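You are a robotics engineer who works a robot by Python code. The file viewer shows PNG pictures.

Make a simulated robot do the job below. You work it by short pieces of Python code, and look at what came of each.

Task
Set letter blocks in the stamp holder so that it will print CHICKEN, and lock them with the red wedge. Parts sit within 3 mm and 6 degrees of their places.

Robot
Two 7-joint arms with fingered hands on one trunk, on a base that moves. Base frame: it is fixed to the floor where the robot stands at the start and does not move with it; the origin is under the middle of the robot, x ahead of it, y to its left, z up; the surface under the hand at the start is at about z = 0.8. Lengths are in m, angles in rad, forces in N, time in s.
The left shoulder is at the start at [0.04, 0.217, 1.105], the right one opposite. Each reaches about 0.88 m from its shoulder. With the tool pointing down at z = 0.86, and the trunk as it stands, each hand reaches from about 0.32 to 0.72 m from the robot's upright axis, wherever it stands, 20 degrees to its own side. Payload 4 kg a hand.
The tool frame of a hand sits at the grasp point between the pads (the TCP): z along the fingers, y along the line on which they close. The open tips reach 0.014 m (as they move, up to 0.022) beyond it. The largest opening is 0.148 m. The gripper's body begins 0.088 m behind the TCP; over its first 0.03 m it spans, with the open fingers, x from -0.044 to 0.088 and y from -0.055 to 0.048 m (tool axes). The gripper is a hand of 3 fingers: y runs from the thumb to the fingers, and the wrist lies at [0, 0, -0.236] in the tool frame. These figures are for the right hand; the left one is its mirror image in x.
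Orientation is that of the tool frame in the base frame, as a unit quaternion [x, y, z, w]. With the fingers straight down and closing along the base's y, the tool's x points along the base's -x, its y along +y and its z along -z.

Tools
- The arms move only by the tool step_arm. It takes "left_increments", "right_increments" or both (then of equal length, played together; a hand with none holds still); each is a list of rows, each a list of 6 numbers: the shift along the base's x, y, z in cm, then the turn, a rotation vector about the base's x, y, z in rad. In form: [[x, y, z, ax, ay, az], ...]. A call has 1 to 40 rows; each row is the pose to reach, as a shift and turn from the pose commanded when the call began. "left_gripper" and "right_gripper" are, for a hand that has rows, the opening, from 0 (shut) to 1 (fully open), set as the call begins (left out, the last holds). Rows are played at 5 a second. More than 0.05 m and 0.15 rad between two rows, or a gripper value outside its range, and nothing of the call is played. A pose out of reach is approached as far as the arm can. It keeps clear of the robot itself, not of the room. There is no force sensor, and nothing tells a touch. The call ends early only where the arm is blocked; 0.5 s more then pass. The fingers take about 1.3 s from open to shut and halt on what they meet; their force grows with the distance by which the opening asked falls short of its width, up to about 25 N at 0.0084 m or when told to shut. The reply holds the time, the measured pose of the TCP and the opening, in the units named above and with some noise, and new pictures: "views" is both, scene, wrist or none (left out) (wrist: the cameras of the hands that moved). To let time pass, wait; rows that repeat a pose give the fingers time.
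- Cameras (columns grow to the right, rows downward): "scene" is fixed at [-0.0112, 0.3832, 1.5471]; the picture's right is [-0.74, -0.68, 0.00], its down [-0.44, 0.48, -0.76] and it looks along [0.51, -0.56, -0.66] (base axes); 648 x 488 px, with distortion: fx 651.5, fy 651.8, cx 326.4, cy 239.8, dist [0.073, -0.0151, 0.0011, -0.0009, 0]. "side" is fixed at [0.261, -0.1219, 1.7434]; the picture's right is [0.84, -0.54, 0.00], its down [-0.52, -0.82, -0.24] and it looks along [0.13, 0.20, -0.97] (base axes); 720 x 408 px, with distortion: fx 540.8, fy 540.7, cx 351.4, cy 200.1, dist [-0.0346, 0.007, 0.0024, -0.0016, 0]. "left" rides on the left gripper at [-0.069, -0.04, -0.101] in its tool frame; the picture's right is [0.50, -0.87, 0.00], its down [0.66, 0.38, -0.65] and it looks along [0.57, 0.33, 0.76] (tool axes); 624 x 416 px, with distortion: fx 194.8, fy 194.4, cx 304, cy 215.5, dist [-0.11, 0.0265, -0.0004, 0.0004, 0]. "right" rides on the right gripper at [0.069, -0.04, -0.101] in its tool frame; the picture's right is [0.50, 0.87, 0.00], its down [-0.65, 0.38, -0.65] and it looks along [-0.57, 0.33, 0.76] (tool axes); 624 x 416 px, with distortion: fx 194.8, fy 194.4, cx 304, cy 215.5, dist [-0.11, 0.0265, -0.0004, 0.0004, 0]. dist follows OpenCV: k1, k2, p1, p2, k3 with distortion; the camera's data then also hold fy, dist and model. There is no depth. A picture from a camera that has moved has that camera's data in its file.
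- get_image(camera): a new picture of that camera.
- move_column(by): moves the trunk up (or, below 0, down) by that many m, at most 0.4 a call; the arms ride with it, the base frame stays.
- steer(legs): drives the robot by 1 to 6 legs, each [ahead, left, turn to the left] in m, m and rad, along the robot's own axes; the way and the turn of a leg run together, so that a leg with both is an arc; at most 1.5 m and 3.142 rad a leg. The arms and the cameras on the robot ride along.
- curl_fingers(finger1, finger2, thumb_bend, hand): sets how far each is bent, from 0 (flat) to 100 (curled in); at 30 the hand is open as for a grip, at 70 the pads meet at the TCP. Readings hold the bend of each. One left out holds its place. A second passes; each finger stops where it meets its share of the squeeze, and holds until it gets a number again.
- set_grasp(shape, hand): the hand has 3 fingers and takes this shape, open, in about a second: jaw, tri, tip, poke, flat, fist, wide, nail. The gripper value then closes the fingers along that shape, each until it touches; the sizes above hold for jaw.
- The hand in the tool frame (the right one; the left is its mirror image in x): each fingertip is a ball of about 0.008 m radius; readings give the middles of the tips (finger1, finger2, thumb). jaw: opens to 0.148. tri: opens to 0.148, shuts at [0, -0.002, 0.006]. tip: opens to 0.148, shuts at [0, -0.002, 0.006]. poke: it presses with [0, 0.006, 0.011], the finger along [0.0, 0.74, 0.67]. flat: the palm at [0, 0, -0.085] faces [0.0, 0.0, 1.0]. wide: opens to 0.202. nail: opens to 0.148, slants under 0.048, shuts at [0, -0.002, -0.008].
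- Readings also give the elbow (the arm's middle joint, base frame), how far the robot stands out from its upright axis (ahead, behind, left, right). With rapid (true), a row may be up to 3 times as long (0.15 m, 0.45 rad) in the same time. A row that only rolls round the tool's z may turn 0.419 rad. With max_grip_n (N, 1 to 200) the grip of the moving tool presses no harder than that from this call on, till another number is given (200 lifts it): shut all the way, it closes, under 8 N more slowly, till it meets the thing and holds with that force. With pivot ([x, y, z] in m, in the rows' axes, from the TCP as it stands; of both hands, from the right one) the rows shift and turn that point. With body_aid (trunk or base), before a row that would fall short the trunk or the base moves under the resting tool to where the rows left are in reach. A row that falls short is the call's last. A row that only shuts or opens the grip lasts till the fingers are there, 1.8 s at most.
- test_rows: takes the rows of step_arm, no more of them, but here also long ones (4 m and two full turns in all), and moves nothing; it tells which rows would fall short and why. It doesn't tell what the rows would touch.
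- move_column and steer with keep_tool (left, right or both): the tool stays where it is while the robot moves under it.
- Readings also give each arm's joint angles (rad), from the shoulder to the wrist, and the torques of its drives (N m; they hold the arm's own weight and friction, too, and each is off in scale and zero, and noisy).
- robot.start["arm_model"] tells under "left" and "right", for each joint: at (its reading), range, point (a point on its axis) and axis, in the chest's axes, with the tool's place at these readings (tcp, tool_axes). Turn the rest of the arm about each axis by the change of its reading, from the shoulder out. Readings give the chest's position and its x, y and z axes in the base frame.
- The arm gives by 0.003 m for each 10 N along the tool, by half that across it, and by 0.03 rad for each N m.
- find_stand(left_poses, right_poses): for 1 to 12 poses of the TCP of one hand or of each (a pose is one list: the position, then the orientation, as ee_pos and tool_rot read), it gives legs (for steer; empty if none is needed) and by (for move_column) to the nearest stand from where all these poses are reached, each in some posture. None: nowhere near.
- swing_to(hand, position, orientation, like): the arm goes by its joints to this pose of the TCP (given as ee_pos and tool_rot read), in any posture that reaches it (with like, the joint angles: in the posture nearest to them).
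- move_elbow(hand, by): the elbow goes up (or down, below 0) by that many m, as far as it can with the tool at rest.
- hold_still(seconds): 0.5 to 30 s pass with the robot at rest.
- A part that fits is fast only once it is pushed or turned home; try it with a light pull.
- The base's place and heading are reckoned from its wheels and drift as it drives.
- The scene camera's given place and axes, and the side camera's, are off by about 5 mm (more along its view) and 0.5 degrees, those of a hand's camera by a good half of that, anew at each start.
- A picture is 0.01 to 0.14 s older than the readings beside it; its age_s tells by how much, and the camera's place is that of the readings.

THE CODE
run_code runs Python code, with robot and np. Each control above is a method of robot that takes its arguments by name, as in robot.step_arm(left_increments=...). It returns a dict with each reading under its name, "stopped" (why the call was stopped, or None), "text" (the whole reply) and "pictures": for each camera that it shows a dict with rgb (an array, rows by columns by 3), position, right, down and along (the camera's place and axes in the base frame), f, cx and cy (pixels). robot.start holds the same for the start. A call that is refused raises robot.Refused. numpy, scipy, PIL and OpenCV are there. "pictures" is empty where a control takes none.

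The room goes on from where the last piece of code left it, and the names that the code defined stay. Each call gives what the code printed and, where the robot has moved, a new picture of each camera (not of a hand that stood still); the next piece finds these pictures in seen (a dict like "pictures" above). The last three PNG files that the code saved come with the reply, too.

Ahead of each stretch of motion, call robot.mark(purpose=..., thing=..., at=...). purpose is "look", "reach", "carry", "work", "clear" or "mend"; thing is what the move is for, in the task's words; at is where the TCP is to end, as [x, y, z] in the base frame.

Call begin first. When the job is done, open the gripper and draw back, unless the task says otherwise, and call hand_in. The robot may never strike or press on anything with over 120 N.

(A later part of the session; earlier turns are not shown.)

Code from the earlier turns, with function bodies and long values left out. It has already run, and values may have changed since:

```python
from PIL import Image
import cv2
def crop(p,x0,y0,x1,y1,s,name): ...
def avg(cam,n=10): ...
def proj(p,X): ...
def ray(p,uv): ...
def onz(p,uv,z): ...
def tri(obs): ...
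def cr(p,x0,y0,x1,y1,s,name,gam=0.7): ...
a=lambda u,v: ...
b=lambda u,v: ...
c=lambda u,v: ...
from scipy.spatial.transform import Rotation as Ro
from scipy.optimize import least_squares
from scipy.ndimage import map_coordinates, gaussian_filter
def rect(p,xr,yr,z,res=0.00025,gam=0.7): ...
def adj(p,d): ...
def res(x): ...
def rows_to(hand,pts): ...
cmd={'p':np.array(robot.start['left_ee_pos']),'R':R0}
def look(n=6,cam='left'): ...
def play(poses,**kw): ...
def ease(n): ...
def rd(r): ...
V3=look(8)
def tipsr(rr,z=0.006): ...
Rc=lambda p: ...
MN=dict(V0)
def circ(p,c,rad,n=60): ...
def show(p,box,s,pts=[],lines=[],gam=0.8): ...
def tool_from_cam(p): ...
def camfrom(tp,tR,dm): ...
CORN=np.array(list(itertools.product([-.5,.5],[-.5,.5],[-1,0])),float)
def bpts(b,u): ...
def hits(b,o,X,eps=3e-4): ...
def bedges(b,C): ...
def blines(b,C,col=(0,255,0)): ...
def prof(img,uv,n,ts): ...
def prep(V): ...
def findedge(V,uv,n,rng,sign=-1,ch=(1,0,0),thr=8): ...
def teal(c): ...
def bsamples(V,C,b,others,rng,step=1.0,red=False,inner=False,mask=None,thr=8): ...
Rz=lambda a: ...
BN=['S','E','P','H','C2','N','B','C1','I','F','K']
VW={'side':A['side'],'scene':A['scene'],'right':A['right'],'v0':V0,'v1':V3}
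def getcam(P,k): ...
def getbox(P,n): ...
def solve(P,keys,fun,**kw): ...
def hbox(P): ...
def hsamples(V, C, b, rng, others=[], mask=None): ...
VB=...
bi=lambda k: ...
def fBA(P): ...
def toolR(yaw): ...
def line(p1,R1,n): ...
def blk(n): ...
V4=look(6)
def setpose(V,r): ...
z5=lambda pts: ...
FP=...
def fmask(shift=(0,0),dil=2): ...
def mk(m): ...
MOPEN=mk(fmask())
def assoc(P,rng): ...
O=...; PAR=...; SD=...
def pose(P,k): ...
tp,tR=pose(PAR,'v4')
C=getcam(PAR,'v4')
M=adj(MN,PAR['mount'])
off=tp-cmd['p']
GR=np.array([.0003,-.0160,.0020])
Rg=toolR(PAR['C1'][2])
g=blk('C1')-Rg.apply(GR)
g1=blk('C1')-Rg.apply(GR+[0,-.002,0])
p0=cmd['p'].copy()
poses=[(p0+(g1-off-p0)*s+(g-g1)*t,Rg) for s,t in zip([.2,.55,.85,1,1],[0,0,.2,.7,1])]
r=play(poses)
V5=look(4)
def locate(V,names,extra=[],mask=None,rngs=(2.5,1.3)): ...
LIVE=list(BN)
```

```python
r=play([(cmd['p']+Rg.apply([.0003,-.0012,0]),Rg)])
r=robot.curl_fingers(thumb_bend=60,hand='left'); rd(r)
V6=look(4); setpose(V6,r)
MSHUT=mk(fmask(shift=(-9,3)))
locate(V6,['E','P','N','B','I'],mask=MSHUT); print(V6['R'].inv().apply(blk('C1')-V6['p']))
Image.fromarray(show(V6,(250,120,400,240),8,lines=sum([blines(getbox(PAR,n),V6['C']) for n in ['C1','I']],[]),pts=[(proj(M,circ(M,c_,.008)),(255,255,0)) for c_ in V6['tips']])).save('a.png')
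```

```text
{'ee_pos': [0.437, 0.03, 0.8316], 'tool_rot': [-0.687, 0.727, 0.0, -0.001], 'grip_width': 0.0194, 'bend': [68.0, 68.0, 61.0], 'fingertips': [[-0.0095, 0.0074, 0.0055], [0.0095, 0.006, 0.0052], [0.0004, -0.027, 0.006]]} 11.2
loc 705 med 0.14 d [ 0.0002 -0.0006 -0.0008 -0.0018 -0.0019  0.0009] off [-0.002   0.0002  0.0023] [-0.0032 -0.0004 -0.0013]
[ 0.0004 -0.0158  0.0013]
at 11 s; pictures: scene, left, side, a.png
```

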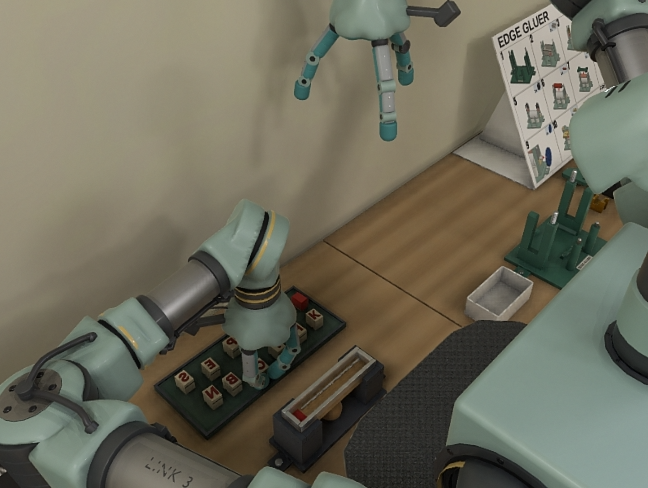

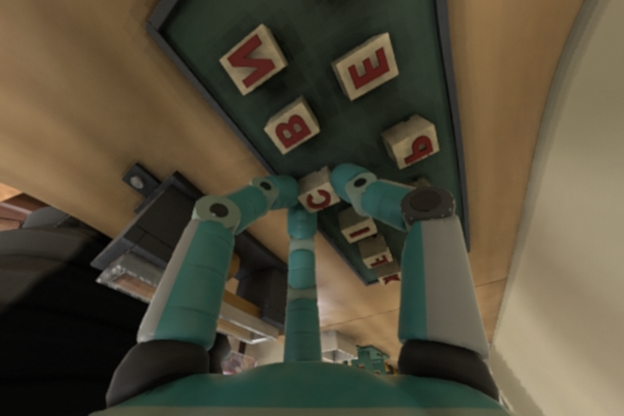

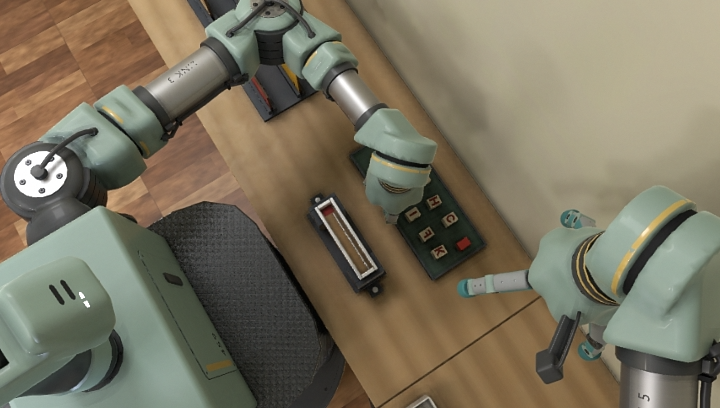

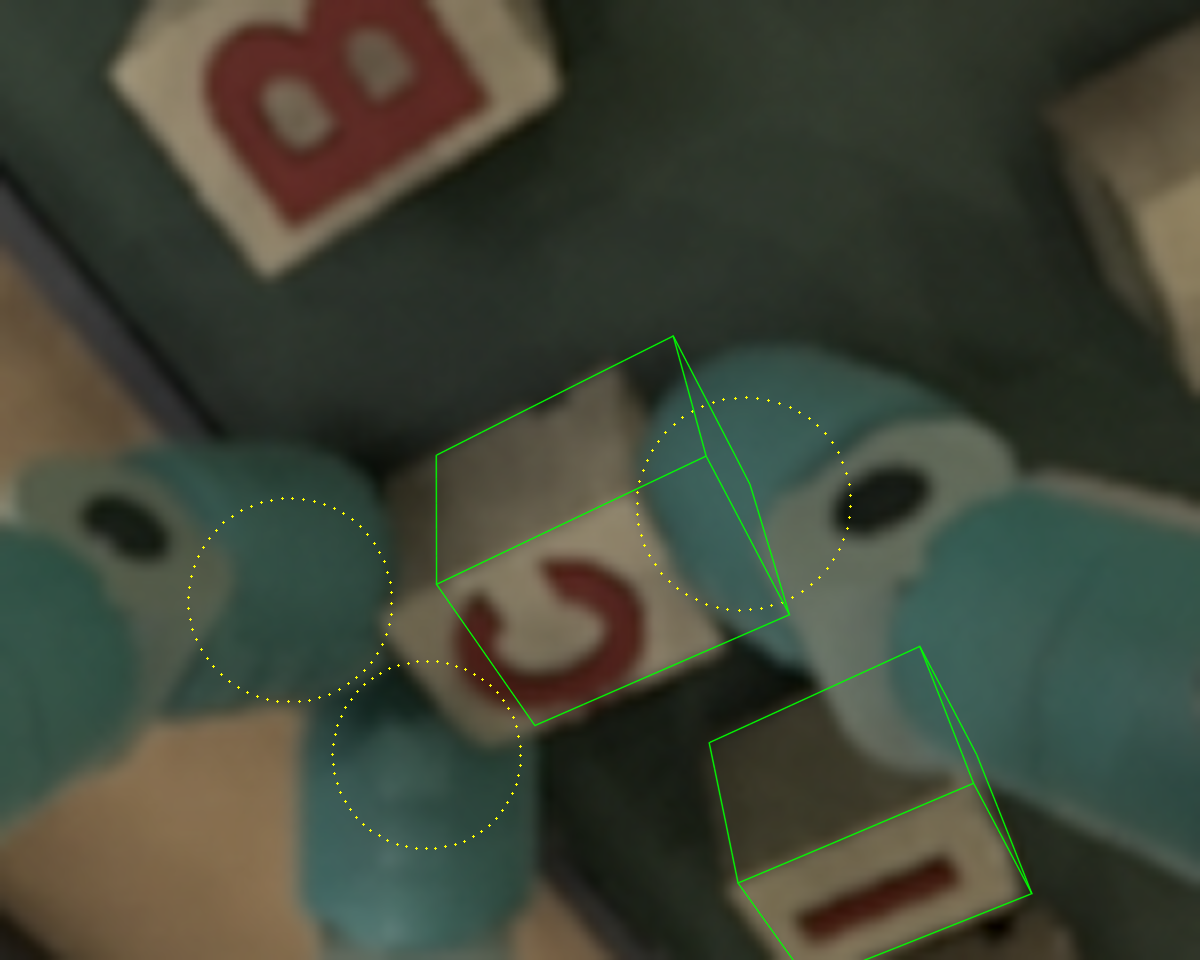

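```python
DIM=PAR['dim'].copy()
RB0=toolR(0).inv().as_matrix()   # block axes in the tool frame when square
def fmask2(sh,shf=(-4,1),dil=2):
    m=np.zeros((416,624),np.uint8)
    for p,s in zip(FP,[shf,(-2,0),sh]):
        cv2.fillPoly(m,[np.round(p+s).astype(np.int32)],1)
    m[355:]=1
    return cv2.dilate(m,cv2.getStructuringElement(cv2.MORPH_ELLIPSE,(2*dil+1,2*dil+1)))
MSHUT=mk(fmask2((-19,9))|fmask2((-27,3)))
def ihbox(h,dim=None): return (h[:3],RB0@Ro.from_rotvec(h[3:]).as_matrix(),DIM if dim is None else dim)
def inhand(V,h0,rngs=(3,2,1.2),mask=None,dim=None,sig=(.003,.003,.003,.08,.08,.08),thr=4):
    P={'h':np.array(h0,float)}; M=adj(MN,PAR['mount'])
    for rng in rngs:
        U,Q,N,S=bsamples(V,M,ihbox(P['h'],dim),[],rng,step=.7,inner=True,mask=mask,thr=thr)
        def f(P):
            e=(((proj(M,bpts(ihbox(P['h'],dim),U))-Q)*N).sum(1)+PAR['bias'][3])/.4
            return np.r_[e,(P['h']-h0)/np.array(sig)],np.r_[np.full(len(e),.8),np.zeros(6)]
        P,sd=solve(P,['h'],f,its=3)
    print('inhand',len(U),'med %.2f'%(np.median(np.abs(f(P)[0]))*.4),P['h'],sd['h']); V['Q']=Q
    return P['h']
locate(V6,['E','P','N','B','I'],mask=MSHUT,rngs=(5,3,1.3)); print(V6['R'].inv().apply(blk('C1')-V6['p']))
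h=inhand(V6,np.array([0.0003,-.010,.0015,0,0,0]),mask=mk(fmask2((-17,9),dil=0)))
Image.fromarray(show(V6,(270,140,370,230),12,lines=blines(ihbox(h),M)+blines(getbox(PAR,'I'),V6['C']),pts=[(V6['Q'],(255,0,0))],gam=.6)).save('a.png')
```

```text
loc 1017 med 0.12 d [ 0.0013 -0.0005 -0.0009 -0.0026  0.0016 -0.0018] off [-0.0009  0.0002  0.0023] [-0.004  0.003 -0.004]
[ 0.0004 -0.0147  0.0012]
inhand 122 med 0.08 [-0.     -0.0101  0.0002  0.0054 -0.0191  0.015 ] [0.0002 0.0001 0.0003 0.0036 0.008  0.0069]
at 11 s; pictures: a.png
```

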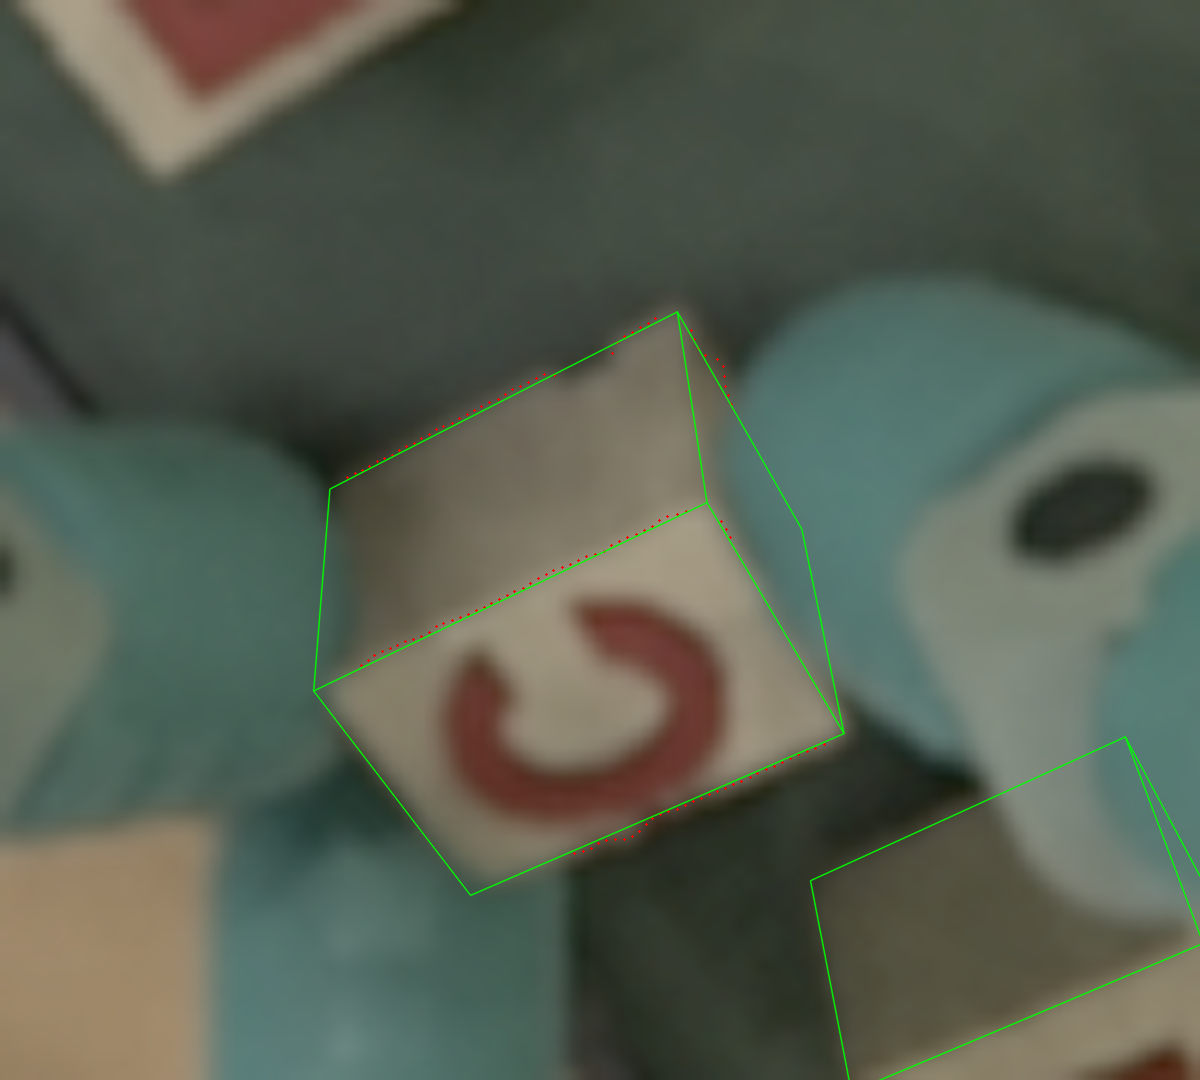

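```python
from scipy.interpolate import BSpline
def curve(ctrl,R1,n,rwin=(0.15,0.9),rotvec=None):
    c=np.array([cmd['p']]+list(ctrl)); k=min(2,len(c)-1)
    t=np.r_[[0]*k,np.linspace(0,1,len(c)-k+1),[1]*k]; P=BSpline(t,c,k)(np.linspace(0,1,400))
    s=np.r_[0,np.cumsum(np.linalg.norm(np.diff(P,axis=0),axis=1))]; s/=s[-1]
    Ra=cmd['R']; w=(R1*Ra.inv()).as_rotvec() if rotvec is None else rotvec
    out=[]
    for i,e in enumerate(ease(n)):
        u=np.clip(((i+1)/n-rwin[0])/(rwin[1]-rwin[0]),0,1); a=.15
        u=(u*u/(2*a) if u<a else (1-a-(1-u)**2/(2*a) if u>1-a else u-a/2))/(1-a)
        out.append((np.array([np.interp(e,s,P[:,j]) for j in range(3)]),Ro.from_rotvec(w*u)*Ra))
    return out
off=V6['p']-cmd['p']
Rp=toolR(-0.005); top=np.array([.334,-.043,.871+.020+.009]); tg=top-Rp.apply(h[:3])-off
p0=cmd['p'].copy()
robot.mark(purpose='carry',thing='letter block C',at=[float(tg[0]),float(tg[1]-.003),0.884])
poses=curve([p0+[0,0,.045],p0*[1,1,0]+[-.02,-.01,.915],tg+[.015,.008,.018],tg],Rp,14)
print(np.array([p for p,_ in poses]))
r=play(poses); rd(r)
V7=look(6); setpose(V7,r); S7=look(4,'scene')
h=inhand(V7,h,mask=mk(fmask2((-17,9),dil=0)),rngs=(1.5,1.2))
C=camfrom(V7['tp'],V7['tR'],PAR['mount'])
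Image.fromarray(show(V7,(170,0,430,260),5,lines=blines(hbox(PAR),C)+blines(ihbox(h),M),gam=.7)).save('a.png')
cr(V7,170,0,430,260,5,'b.png')
```

```text
[[ 0.4392  0.0292  0.8312]
 [ 0.4391  0.0292  0.8395]
 [ 0.4383  0.0288  0.8532]
 [ 0.436   0.0276  0.8716]
 [ 0.4311  0.0252  0.89  ]
 [ 0.4207  0.0193  0.9048]
 [ 0.4058  0.0097  0.9121]
 [ 0.39   -0.0008  0.9149]
 [ 0.374  -0.0117  0.9154]
 [ 0.3581 -0.0224  0.9141]
 [ 0.3429 -0.0323  0.9102]
 [ 0.3322 -0.0389  0.9047]
 [ 0.3265 -0.0423  0.8998]
 [ 0.3247 -0.0432  0.8979]]
{'ee_pos': [0.3243, -0.0445, 0.8997], 'tool_rot': [-0.706, 0.708, -0.001, 0.002], 'grip_width': 0.0175, 'bend': [68.0, 66.0, 60.0], 'fingertips': [[-0.0091, 0.0062, 0.0067], [0.0097, 0.0076, 0.0076], [-0.0001, -0.0252, 0.0046]]} 14.4
inhand 36 med 0.14 [-0.0008 -0.0101 -0.0022 -0.023  -0.0249  0.0212] [0.0005 0.003  0.0009 0.0125 0.0668 0.0412]
at 14 s; pictures: scene, left, side, a.png, b.png
```

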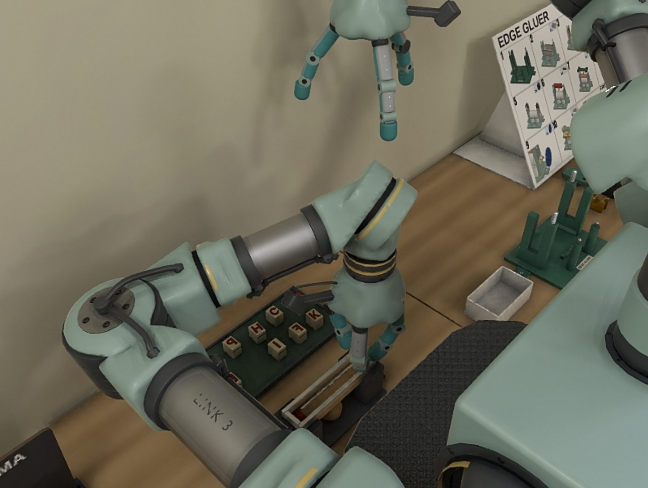

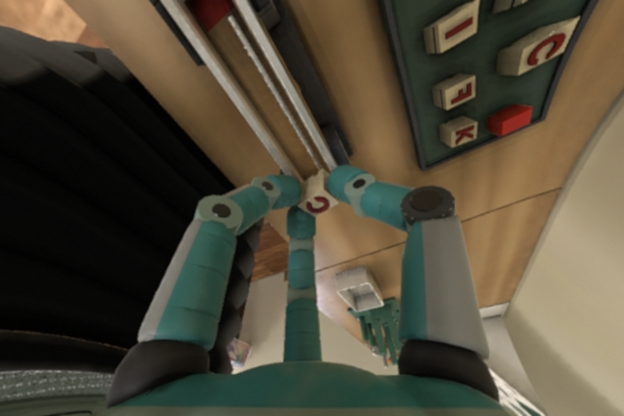

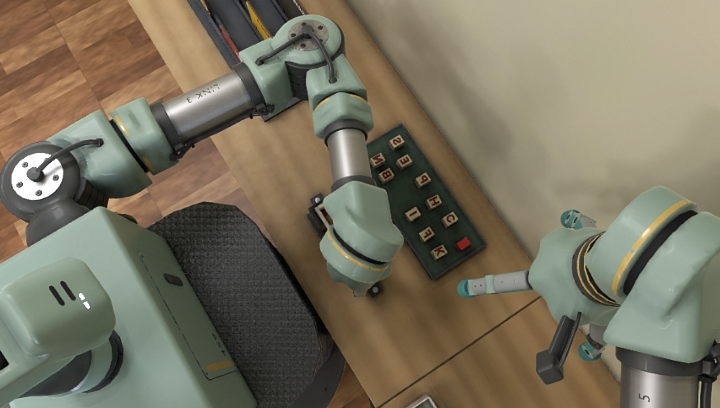

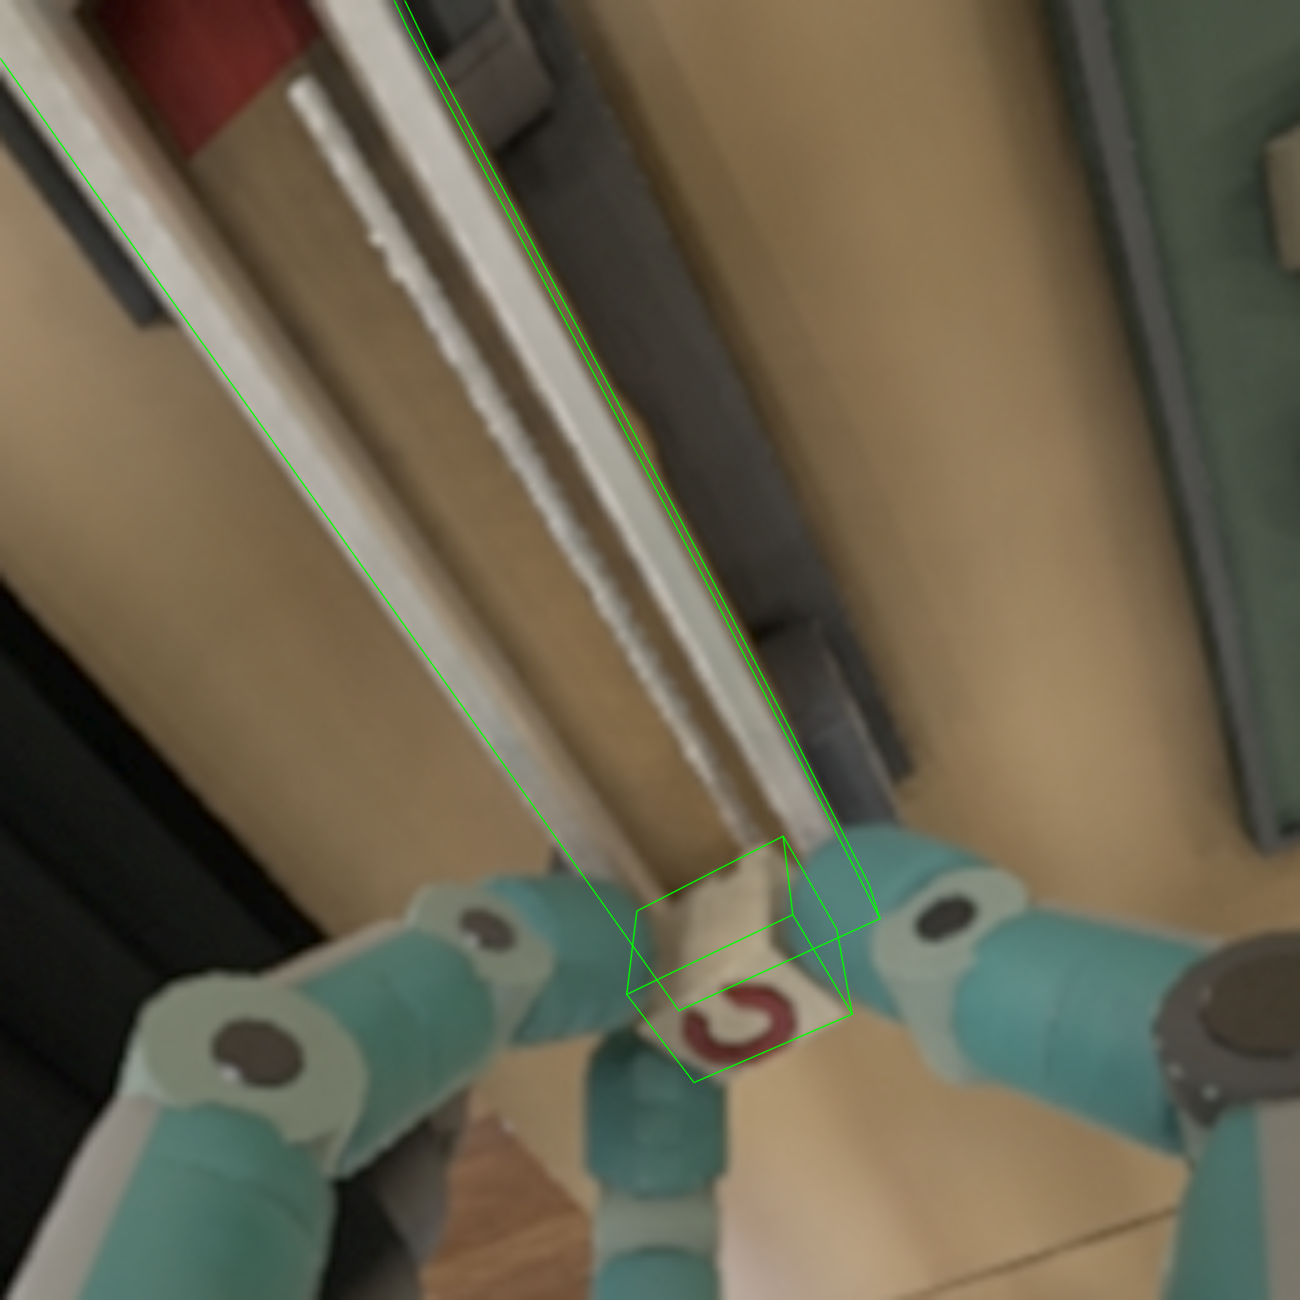

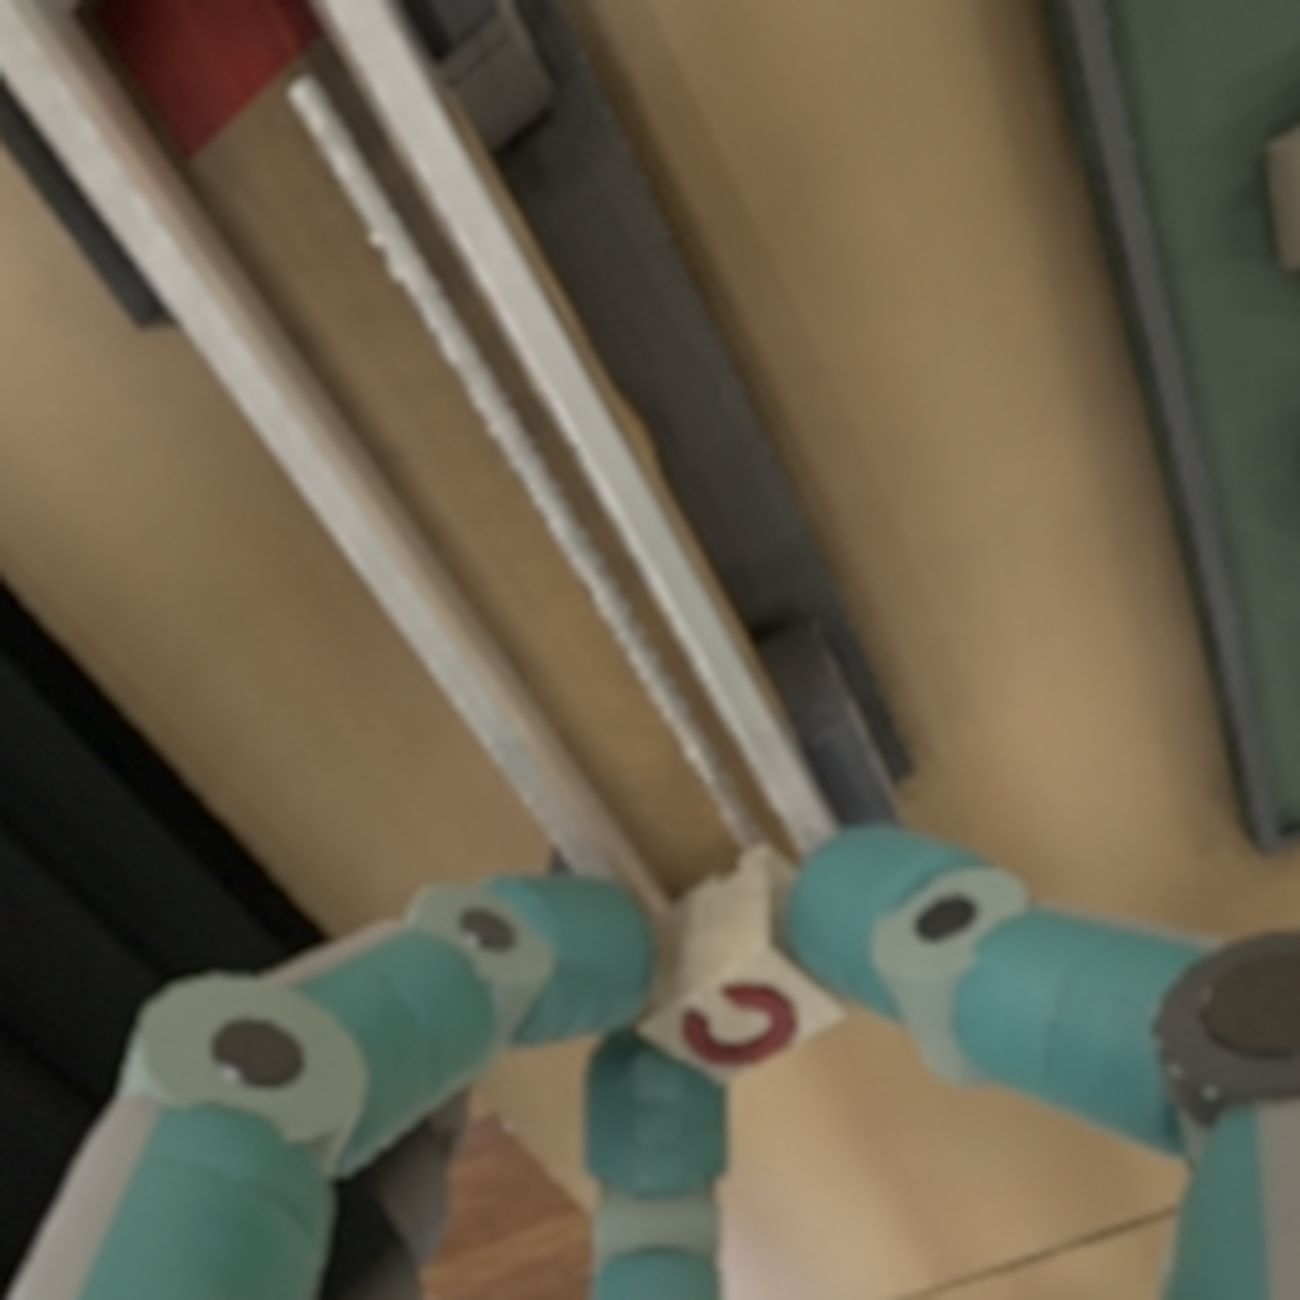

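```python
def cornerfit(cs,uvs,h0,dim=None):
    f=lambda h:(proj(M,bpts(ihbox(h,dim),cs))-uvs).ravel()
    s=least_squares(f,h0,x_scale=[.001]*3+[.05]*3); print('corner res',np.round(s.fun,2)); return s.x
uv=(np.array([(772,947),(845,1015),(727,1083),(638,1027),(765,845)])+.5)/5-.5+[170,0]
h=cornerfit(np.array([(.5,.5,0),(.5,-.5,0),(-.5,-.5,0),(-.5,.5,0),(.5,.5,-1)]),uv,h); print(h,np.degrees(h[3:]))
Image.fromarray(show(V7,(280,150,360,230),14,lines=blines(ihbox(h),M),gam=.8)).save('a.png')
cr(V7,280,150,360,230,14,'b.png',1.0)
cr(S7,300,300,420,420,8,'c.png',.6)
```

```text
corner res [-0.61  0.08  0.73 -0.3  -0.97 -0.02  0.67  0.17  0.17  0.07]
[ 0.0069 -0.0072  0.005   0.1295 -0.1512  0.2512] [ 7.4181 -8.6605 14.391 ]
at 14 s; pictures: a.png, b.png, c.png
```

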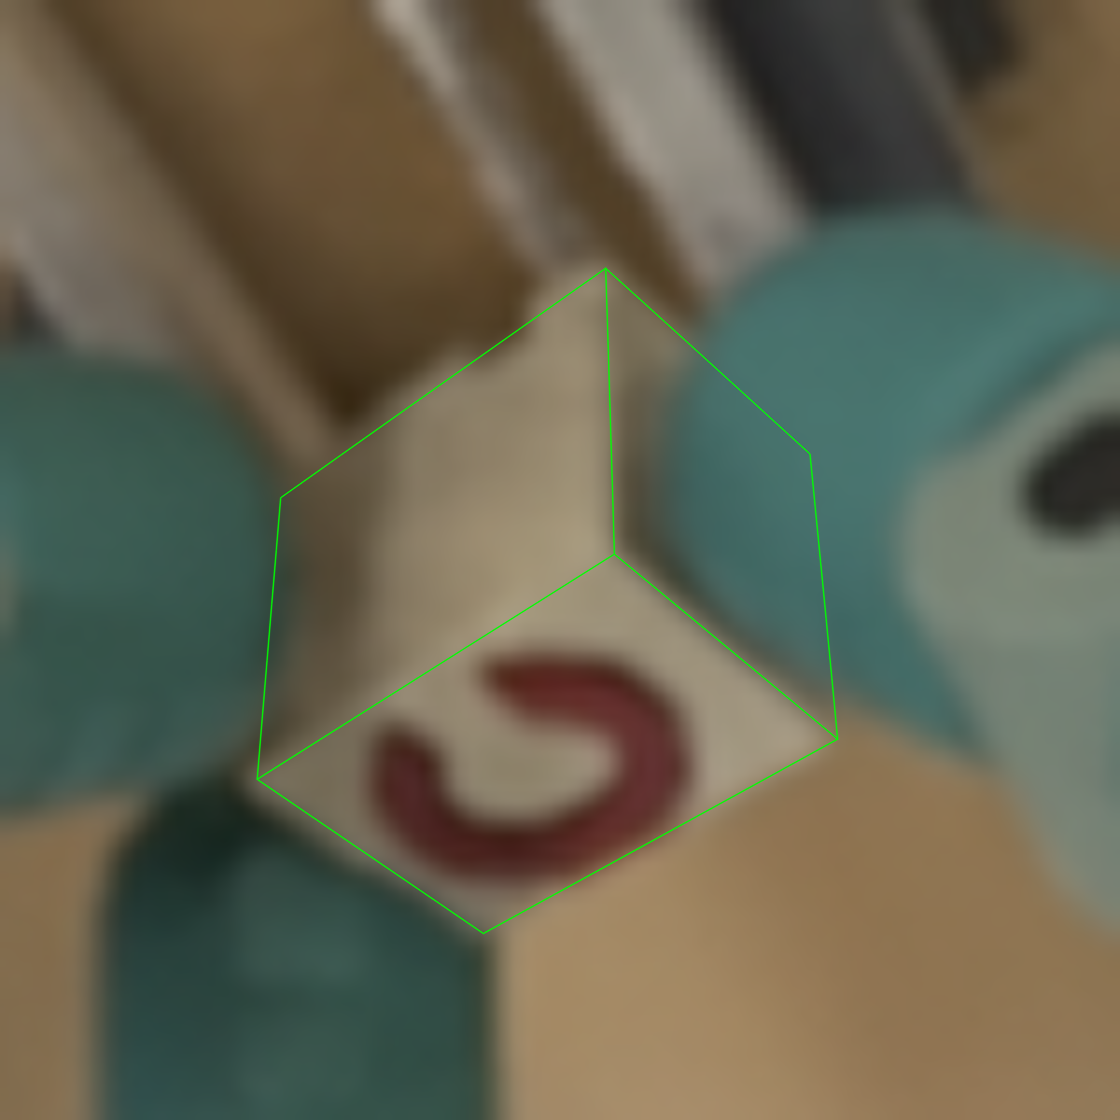

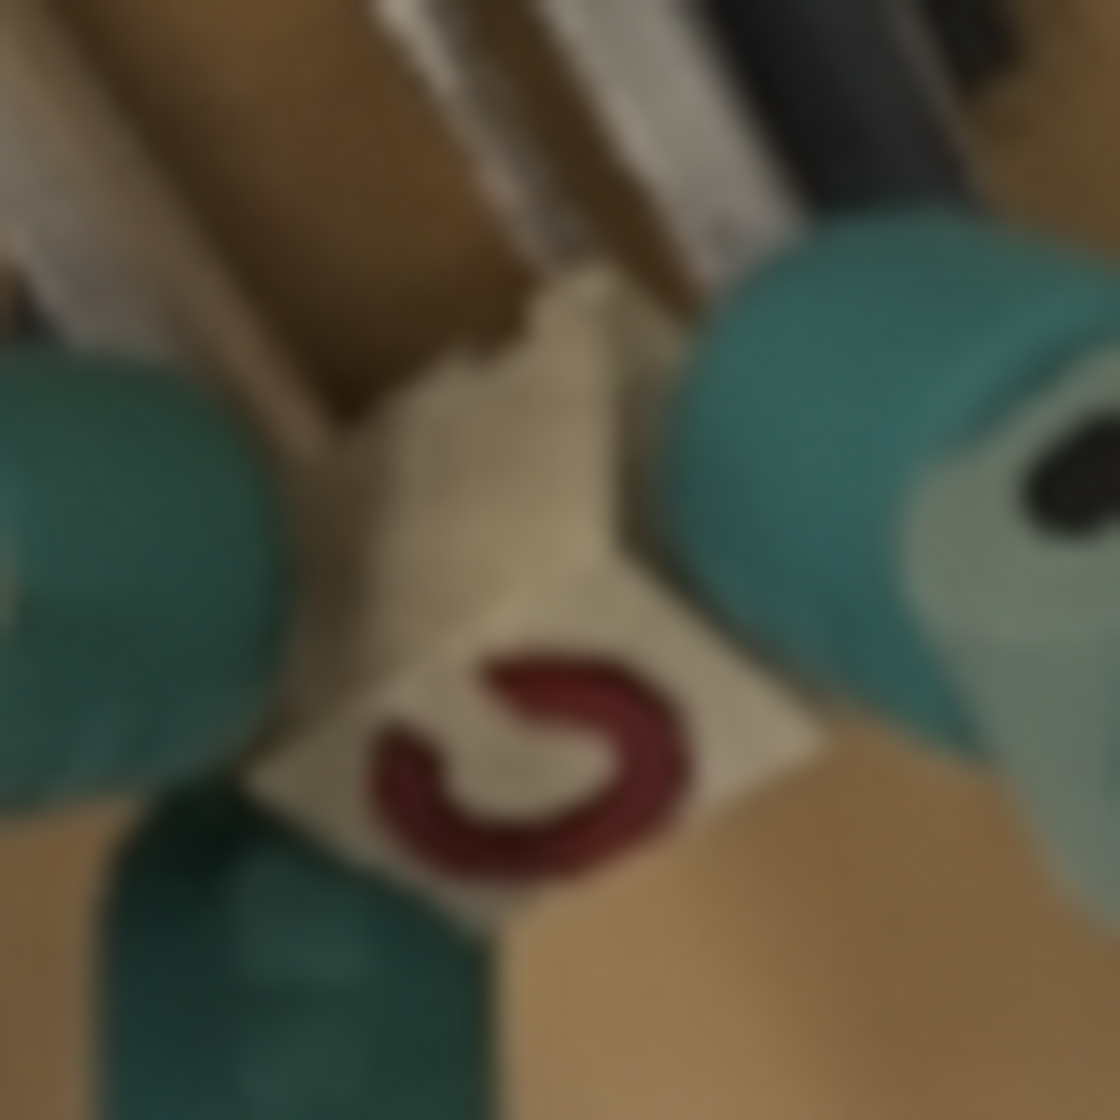

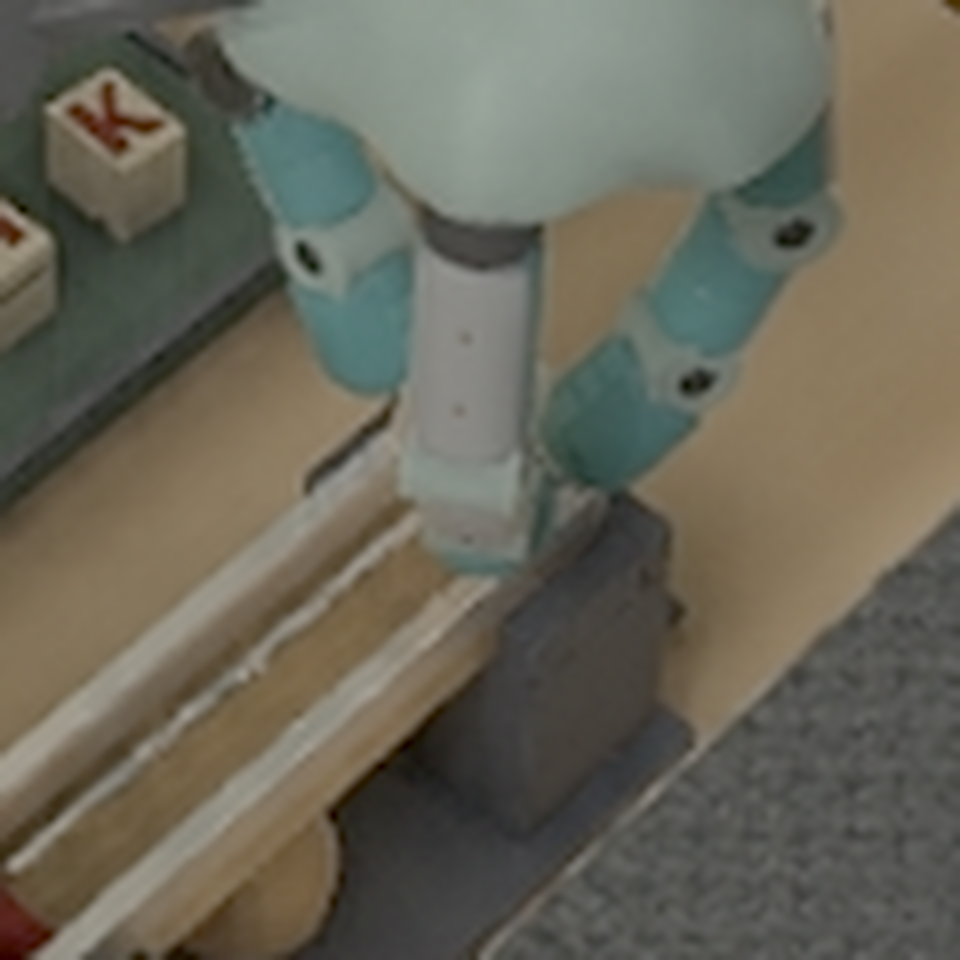

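```python
from scipy.ndimage import gaussian_filter1d
def findedge2(V,uv,n,rng,thr=4):
    ts=np.arange(-rng-1.5,rng+1.51,.1); P=prof(prep(V),uv,n,ts)
    d=np.linalg.norm(gaussian_filter1d(P,3,axis=1,order=1,mode='nearest')*10,axis=2)/1.5
    k=d[:,15:-15].argmax(1)+15; I=np.arange(len(k))
    ok=(k>15)&(k<len(ts)-16)&(d[I,k]>thr)
    y0,y1,y2=d[I,k-1],d[I,k],d[I,k+1]; t=ts[k]+.1*np.clip(.5*(y0-y2)/(y0-2*y1+y2-1e-9),-1,1)
    H_,W_=V['img'].shape[:2]; ok&=(uv[:,0]>4)&(uv[:,0]<W_-5)&(uv[:,1]>4)&(uv[:,1]<H_-5)
    return t,ok,d[I,k],P[I,k-13],P[I,k+13]
def isteal(c): return (c[:,1]>c[:,0]*1.12)
def ihsamples(V,b,rng,thr=3,step=.6,red=False):
    U=[];Q=[];N=[];S=[]; cen=proj(M,bpts(b,[0,0,-.5]))[0]
    for i,j,sil in bedges(b,M):
        e=proj(M,bpts(b,CORN[[i,j]])); Ln=np.linalg.norm(e[1]-e[0])
        if Ln<5: continue
        t=np.linspace(1.6/Ln,1-1.6/Ln,max(2,int((Ln-3.2)/step)))[:,None]; u=CORN[i]+(CORN[j]-CORN[i])*t
        if CORN[i,2]==-1 and CORN[j,2]==-1 and CORN[i,0]!=CORN[j,0] and not red: u=u[(u[:,0]<.05)|(u[:,0]>.40)]
        X=bpts(b,u); uv=proj(M,X); tg=proj(M,bpts(b,u+(CORN[j]-CORN[i])*.01))-uv; n=np.c_[tg[:,1],-tg[:,0]]; n/=np.linalg.norm(n,axis=1,keepdims=True)
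        if n[0]@(uv[0]-cen)<0: n=-n
        tt,ok,g,ci,co=findedge2(V,uv,n,rng,thr)
        top=CORN[i,2]==0 and CORN[j,2]==0
        ok&=~isteal(ci)
        if not red: ok&=(ci[:,0]<1.45*ci[:,1])
        if not top: ok&=~(isteal(co)&(co[:,2]>co[:,0]*1.08))
        if not sil and not red: ok&=(co[:,0]<1.45*co[:,1])
        U.append(u[ok]);Q.append((uv+n*tt[:,None])[ok]);N.append(n[ok]);S.append(np.full(ok.sum(),float(sil)))
    return np.vstack(U),np.vstack(Q),np.vstack(N),np.concatenate(S)
def inhand(V,h0,hp=None,rngs=(2,1.2,1.0),dim=None,sig=(.003,.003,.002,.2,.2,.2),red=False):
    P={'h':np.array(h0,float)}; hp=np.array(h0 if hp is None else hp)
    for rng in rngs:
        U,Q,N,S=ihsamples(V,ihbox(P['h'],dim),rng,red=red)
        def f(P):
            e=(((proj(M,bpts(ihbox(P['h'],dim),U))-Q)*N).sum(1)+.15*S)/.4
            return np.r_[e,(P['h']-hp)/np.array(sig)],np.r_[np.full(len(e),.8),np.zeros(6)]
        P,sd=solve(P,['h'],f,its=3)
    print('inhand',len(U),'med %.2f'%(np.median(np.abs(f(P)[0]))*.4),np.round(P['h'][:3]*1e3,1),np.round(np.degrees(P['h'][3:]),1),'sd',np.round(sd['h'][:3]*1e3,1),np.round(np.degrees(sd['h'][3:]),1)); V['Q']=Q
    return P['h']
h7=inhand(V7,h,hp=[.002,-.01,0,0,0,.25])
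b=ihbox(h7)
print('tips in block frame',(V7['tips']-b[0])@b[1])
Image.fromarray(show(V7,(280,150,360,230),14,lines=blines(ihbox(h7),M),pts=[(V7['Q'],(255,0,0))],gam=.8)).save('a.png')
C7=camfrom(V7['tp'],V7['tR'],PAR['mount'])
C7['rgb']=V7['rgb']
im=rect(C7,(0.31,0.36),(-0.07,0.08),0.871,0.0001)
Image.fromarray(im).save('b.png')
for nm,Cx,V in [('v7',C7,V7),('scene',getcam(PAR,'scene'),VW['scene']),('side',getcam(PAR,'side'),VW['side']),('right',getcam(PAR,'right'),VW['right'])]:
    xs=np.arange(-.022,.022,.0001); ys=np.arange(-.02,.03,.0005)
    Xg=np.array([[x,y,0] for x in xs for y in ys])@Rz(PAR['hold'][2]).T+[PAR['hold'][0],PAR['hold'][1],PAR['hold'][3]]
    uv=proj(Cx,Xg); pr=np.stack([map_coordinates(V['img'][...,c],[uv[:,1],uv[:,0]],order=3) for c in range(3)],-1).reshape(len(xs),len(ys),3).mean(1)
    d=gaussian_filter1d(pr[:,2],1.5,order=1); a_=np.abs(d)
    print(nm,Cx['position'],[(round(xs[i]*1e3,1),round(d[i]*10)) for i in range(1,len(xs)-1) if a_[i]>a_[i-1] and a_[i]>a_[i+1] and a_[i]>.4])
```

```text
inhand 173 med 0.15 [ 4.8 -7.6  2.5] [ 7.  -8.1 13. ] sd [0.2 0.1 0.3] [0.3 0.3 0.3]
tips in block frame [[-0.011   0.0162 -0.0043]
 [-0.0165 -0.0018 -0.0025]
 [ 0.0177  0.0004 -0.005 ]]
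v7 [0.3618 0.0199 0.9959] [(np.float64(-18.0), 62), (np.float64(-13.4), -23), (np.float64(-11.4), -24), (np.float64(-9.1), -20), (np.float64(-6.6), 7), (np.float64(-5.8), 6), (np.float64(4.6), 69), (np.float64(7.4), -47), (np.float64(11.4), 84), (np.float64(12.8), -24), (np.float64(16.5), -70), (np.float64(18.3), -29)]
scene [-0.0118  0.3881  1.5518] [(np.float64(-21.6), 9), (np.float64(-17.2), 35), (np.float64(-15.4), -8), (np.float64(-12.0), -33), (np.float64(-1.8), -7), (np.float64(0.2), 33), (np.float64(2.6), -38), (np.float64(6.2), 8), (np.float64(11.8), 20), (np.float64(17.2), -32)]
side [ 0.2608 -0.1216  1.7432] [(np.float64(-20.3), -6), (np.float64(-17.4), 71), (np.float64(-14.9), -9), (np.float64(-11.8), -44), (np.float64(-8.7), 5), (np.float64(3.2), 41), (np.float64(5.6), -44), (np.float64(11.9), 54), (np.float64(17.1), -65), (np.float64(19.9), 6)]
right [ 0.3963 -0.2316  1.2534] [(np.float64(-20.7), -8), (np.float64(-17.6), 78), (np.float64(-13.1), -63), (np.float64(-9.1), 5), (np.float64(4.0), 31), (np.float64(6.7), -34), (np.float64(11.8), 61), (np.float64(16.4), -62), (np.float64(21.6), 4)]
at 14 s; pictures: a.png, b.png
```

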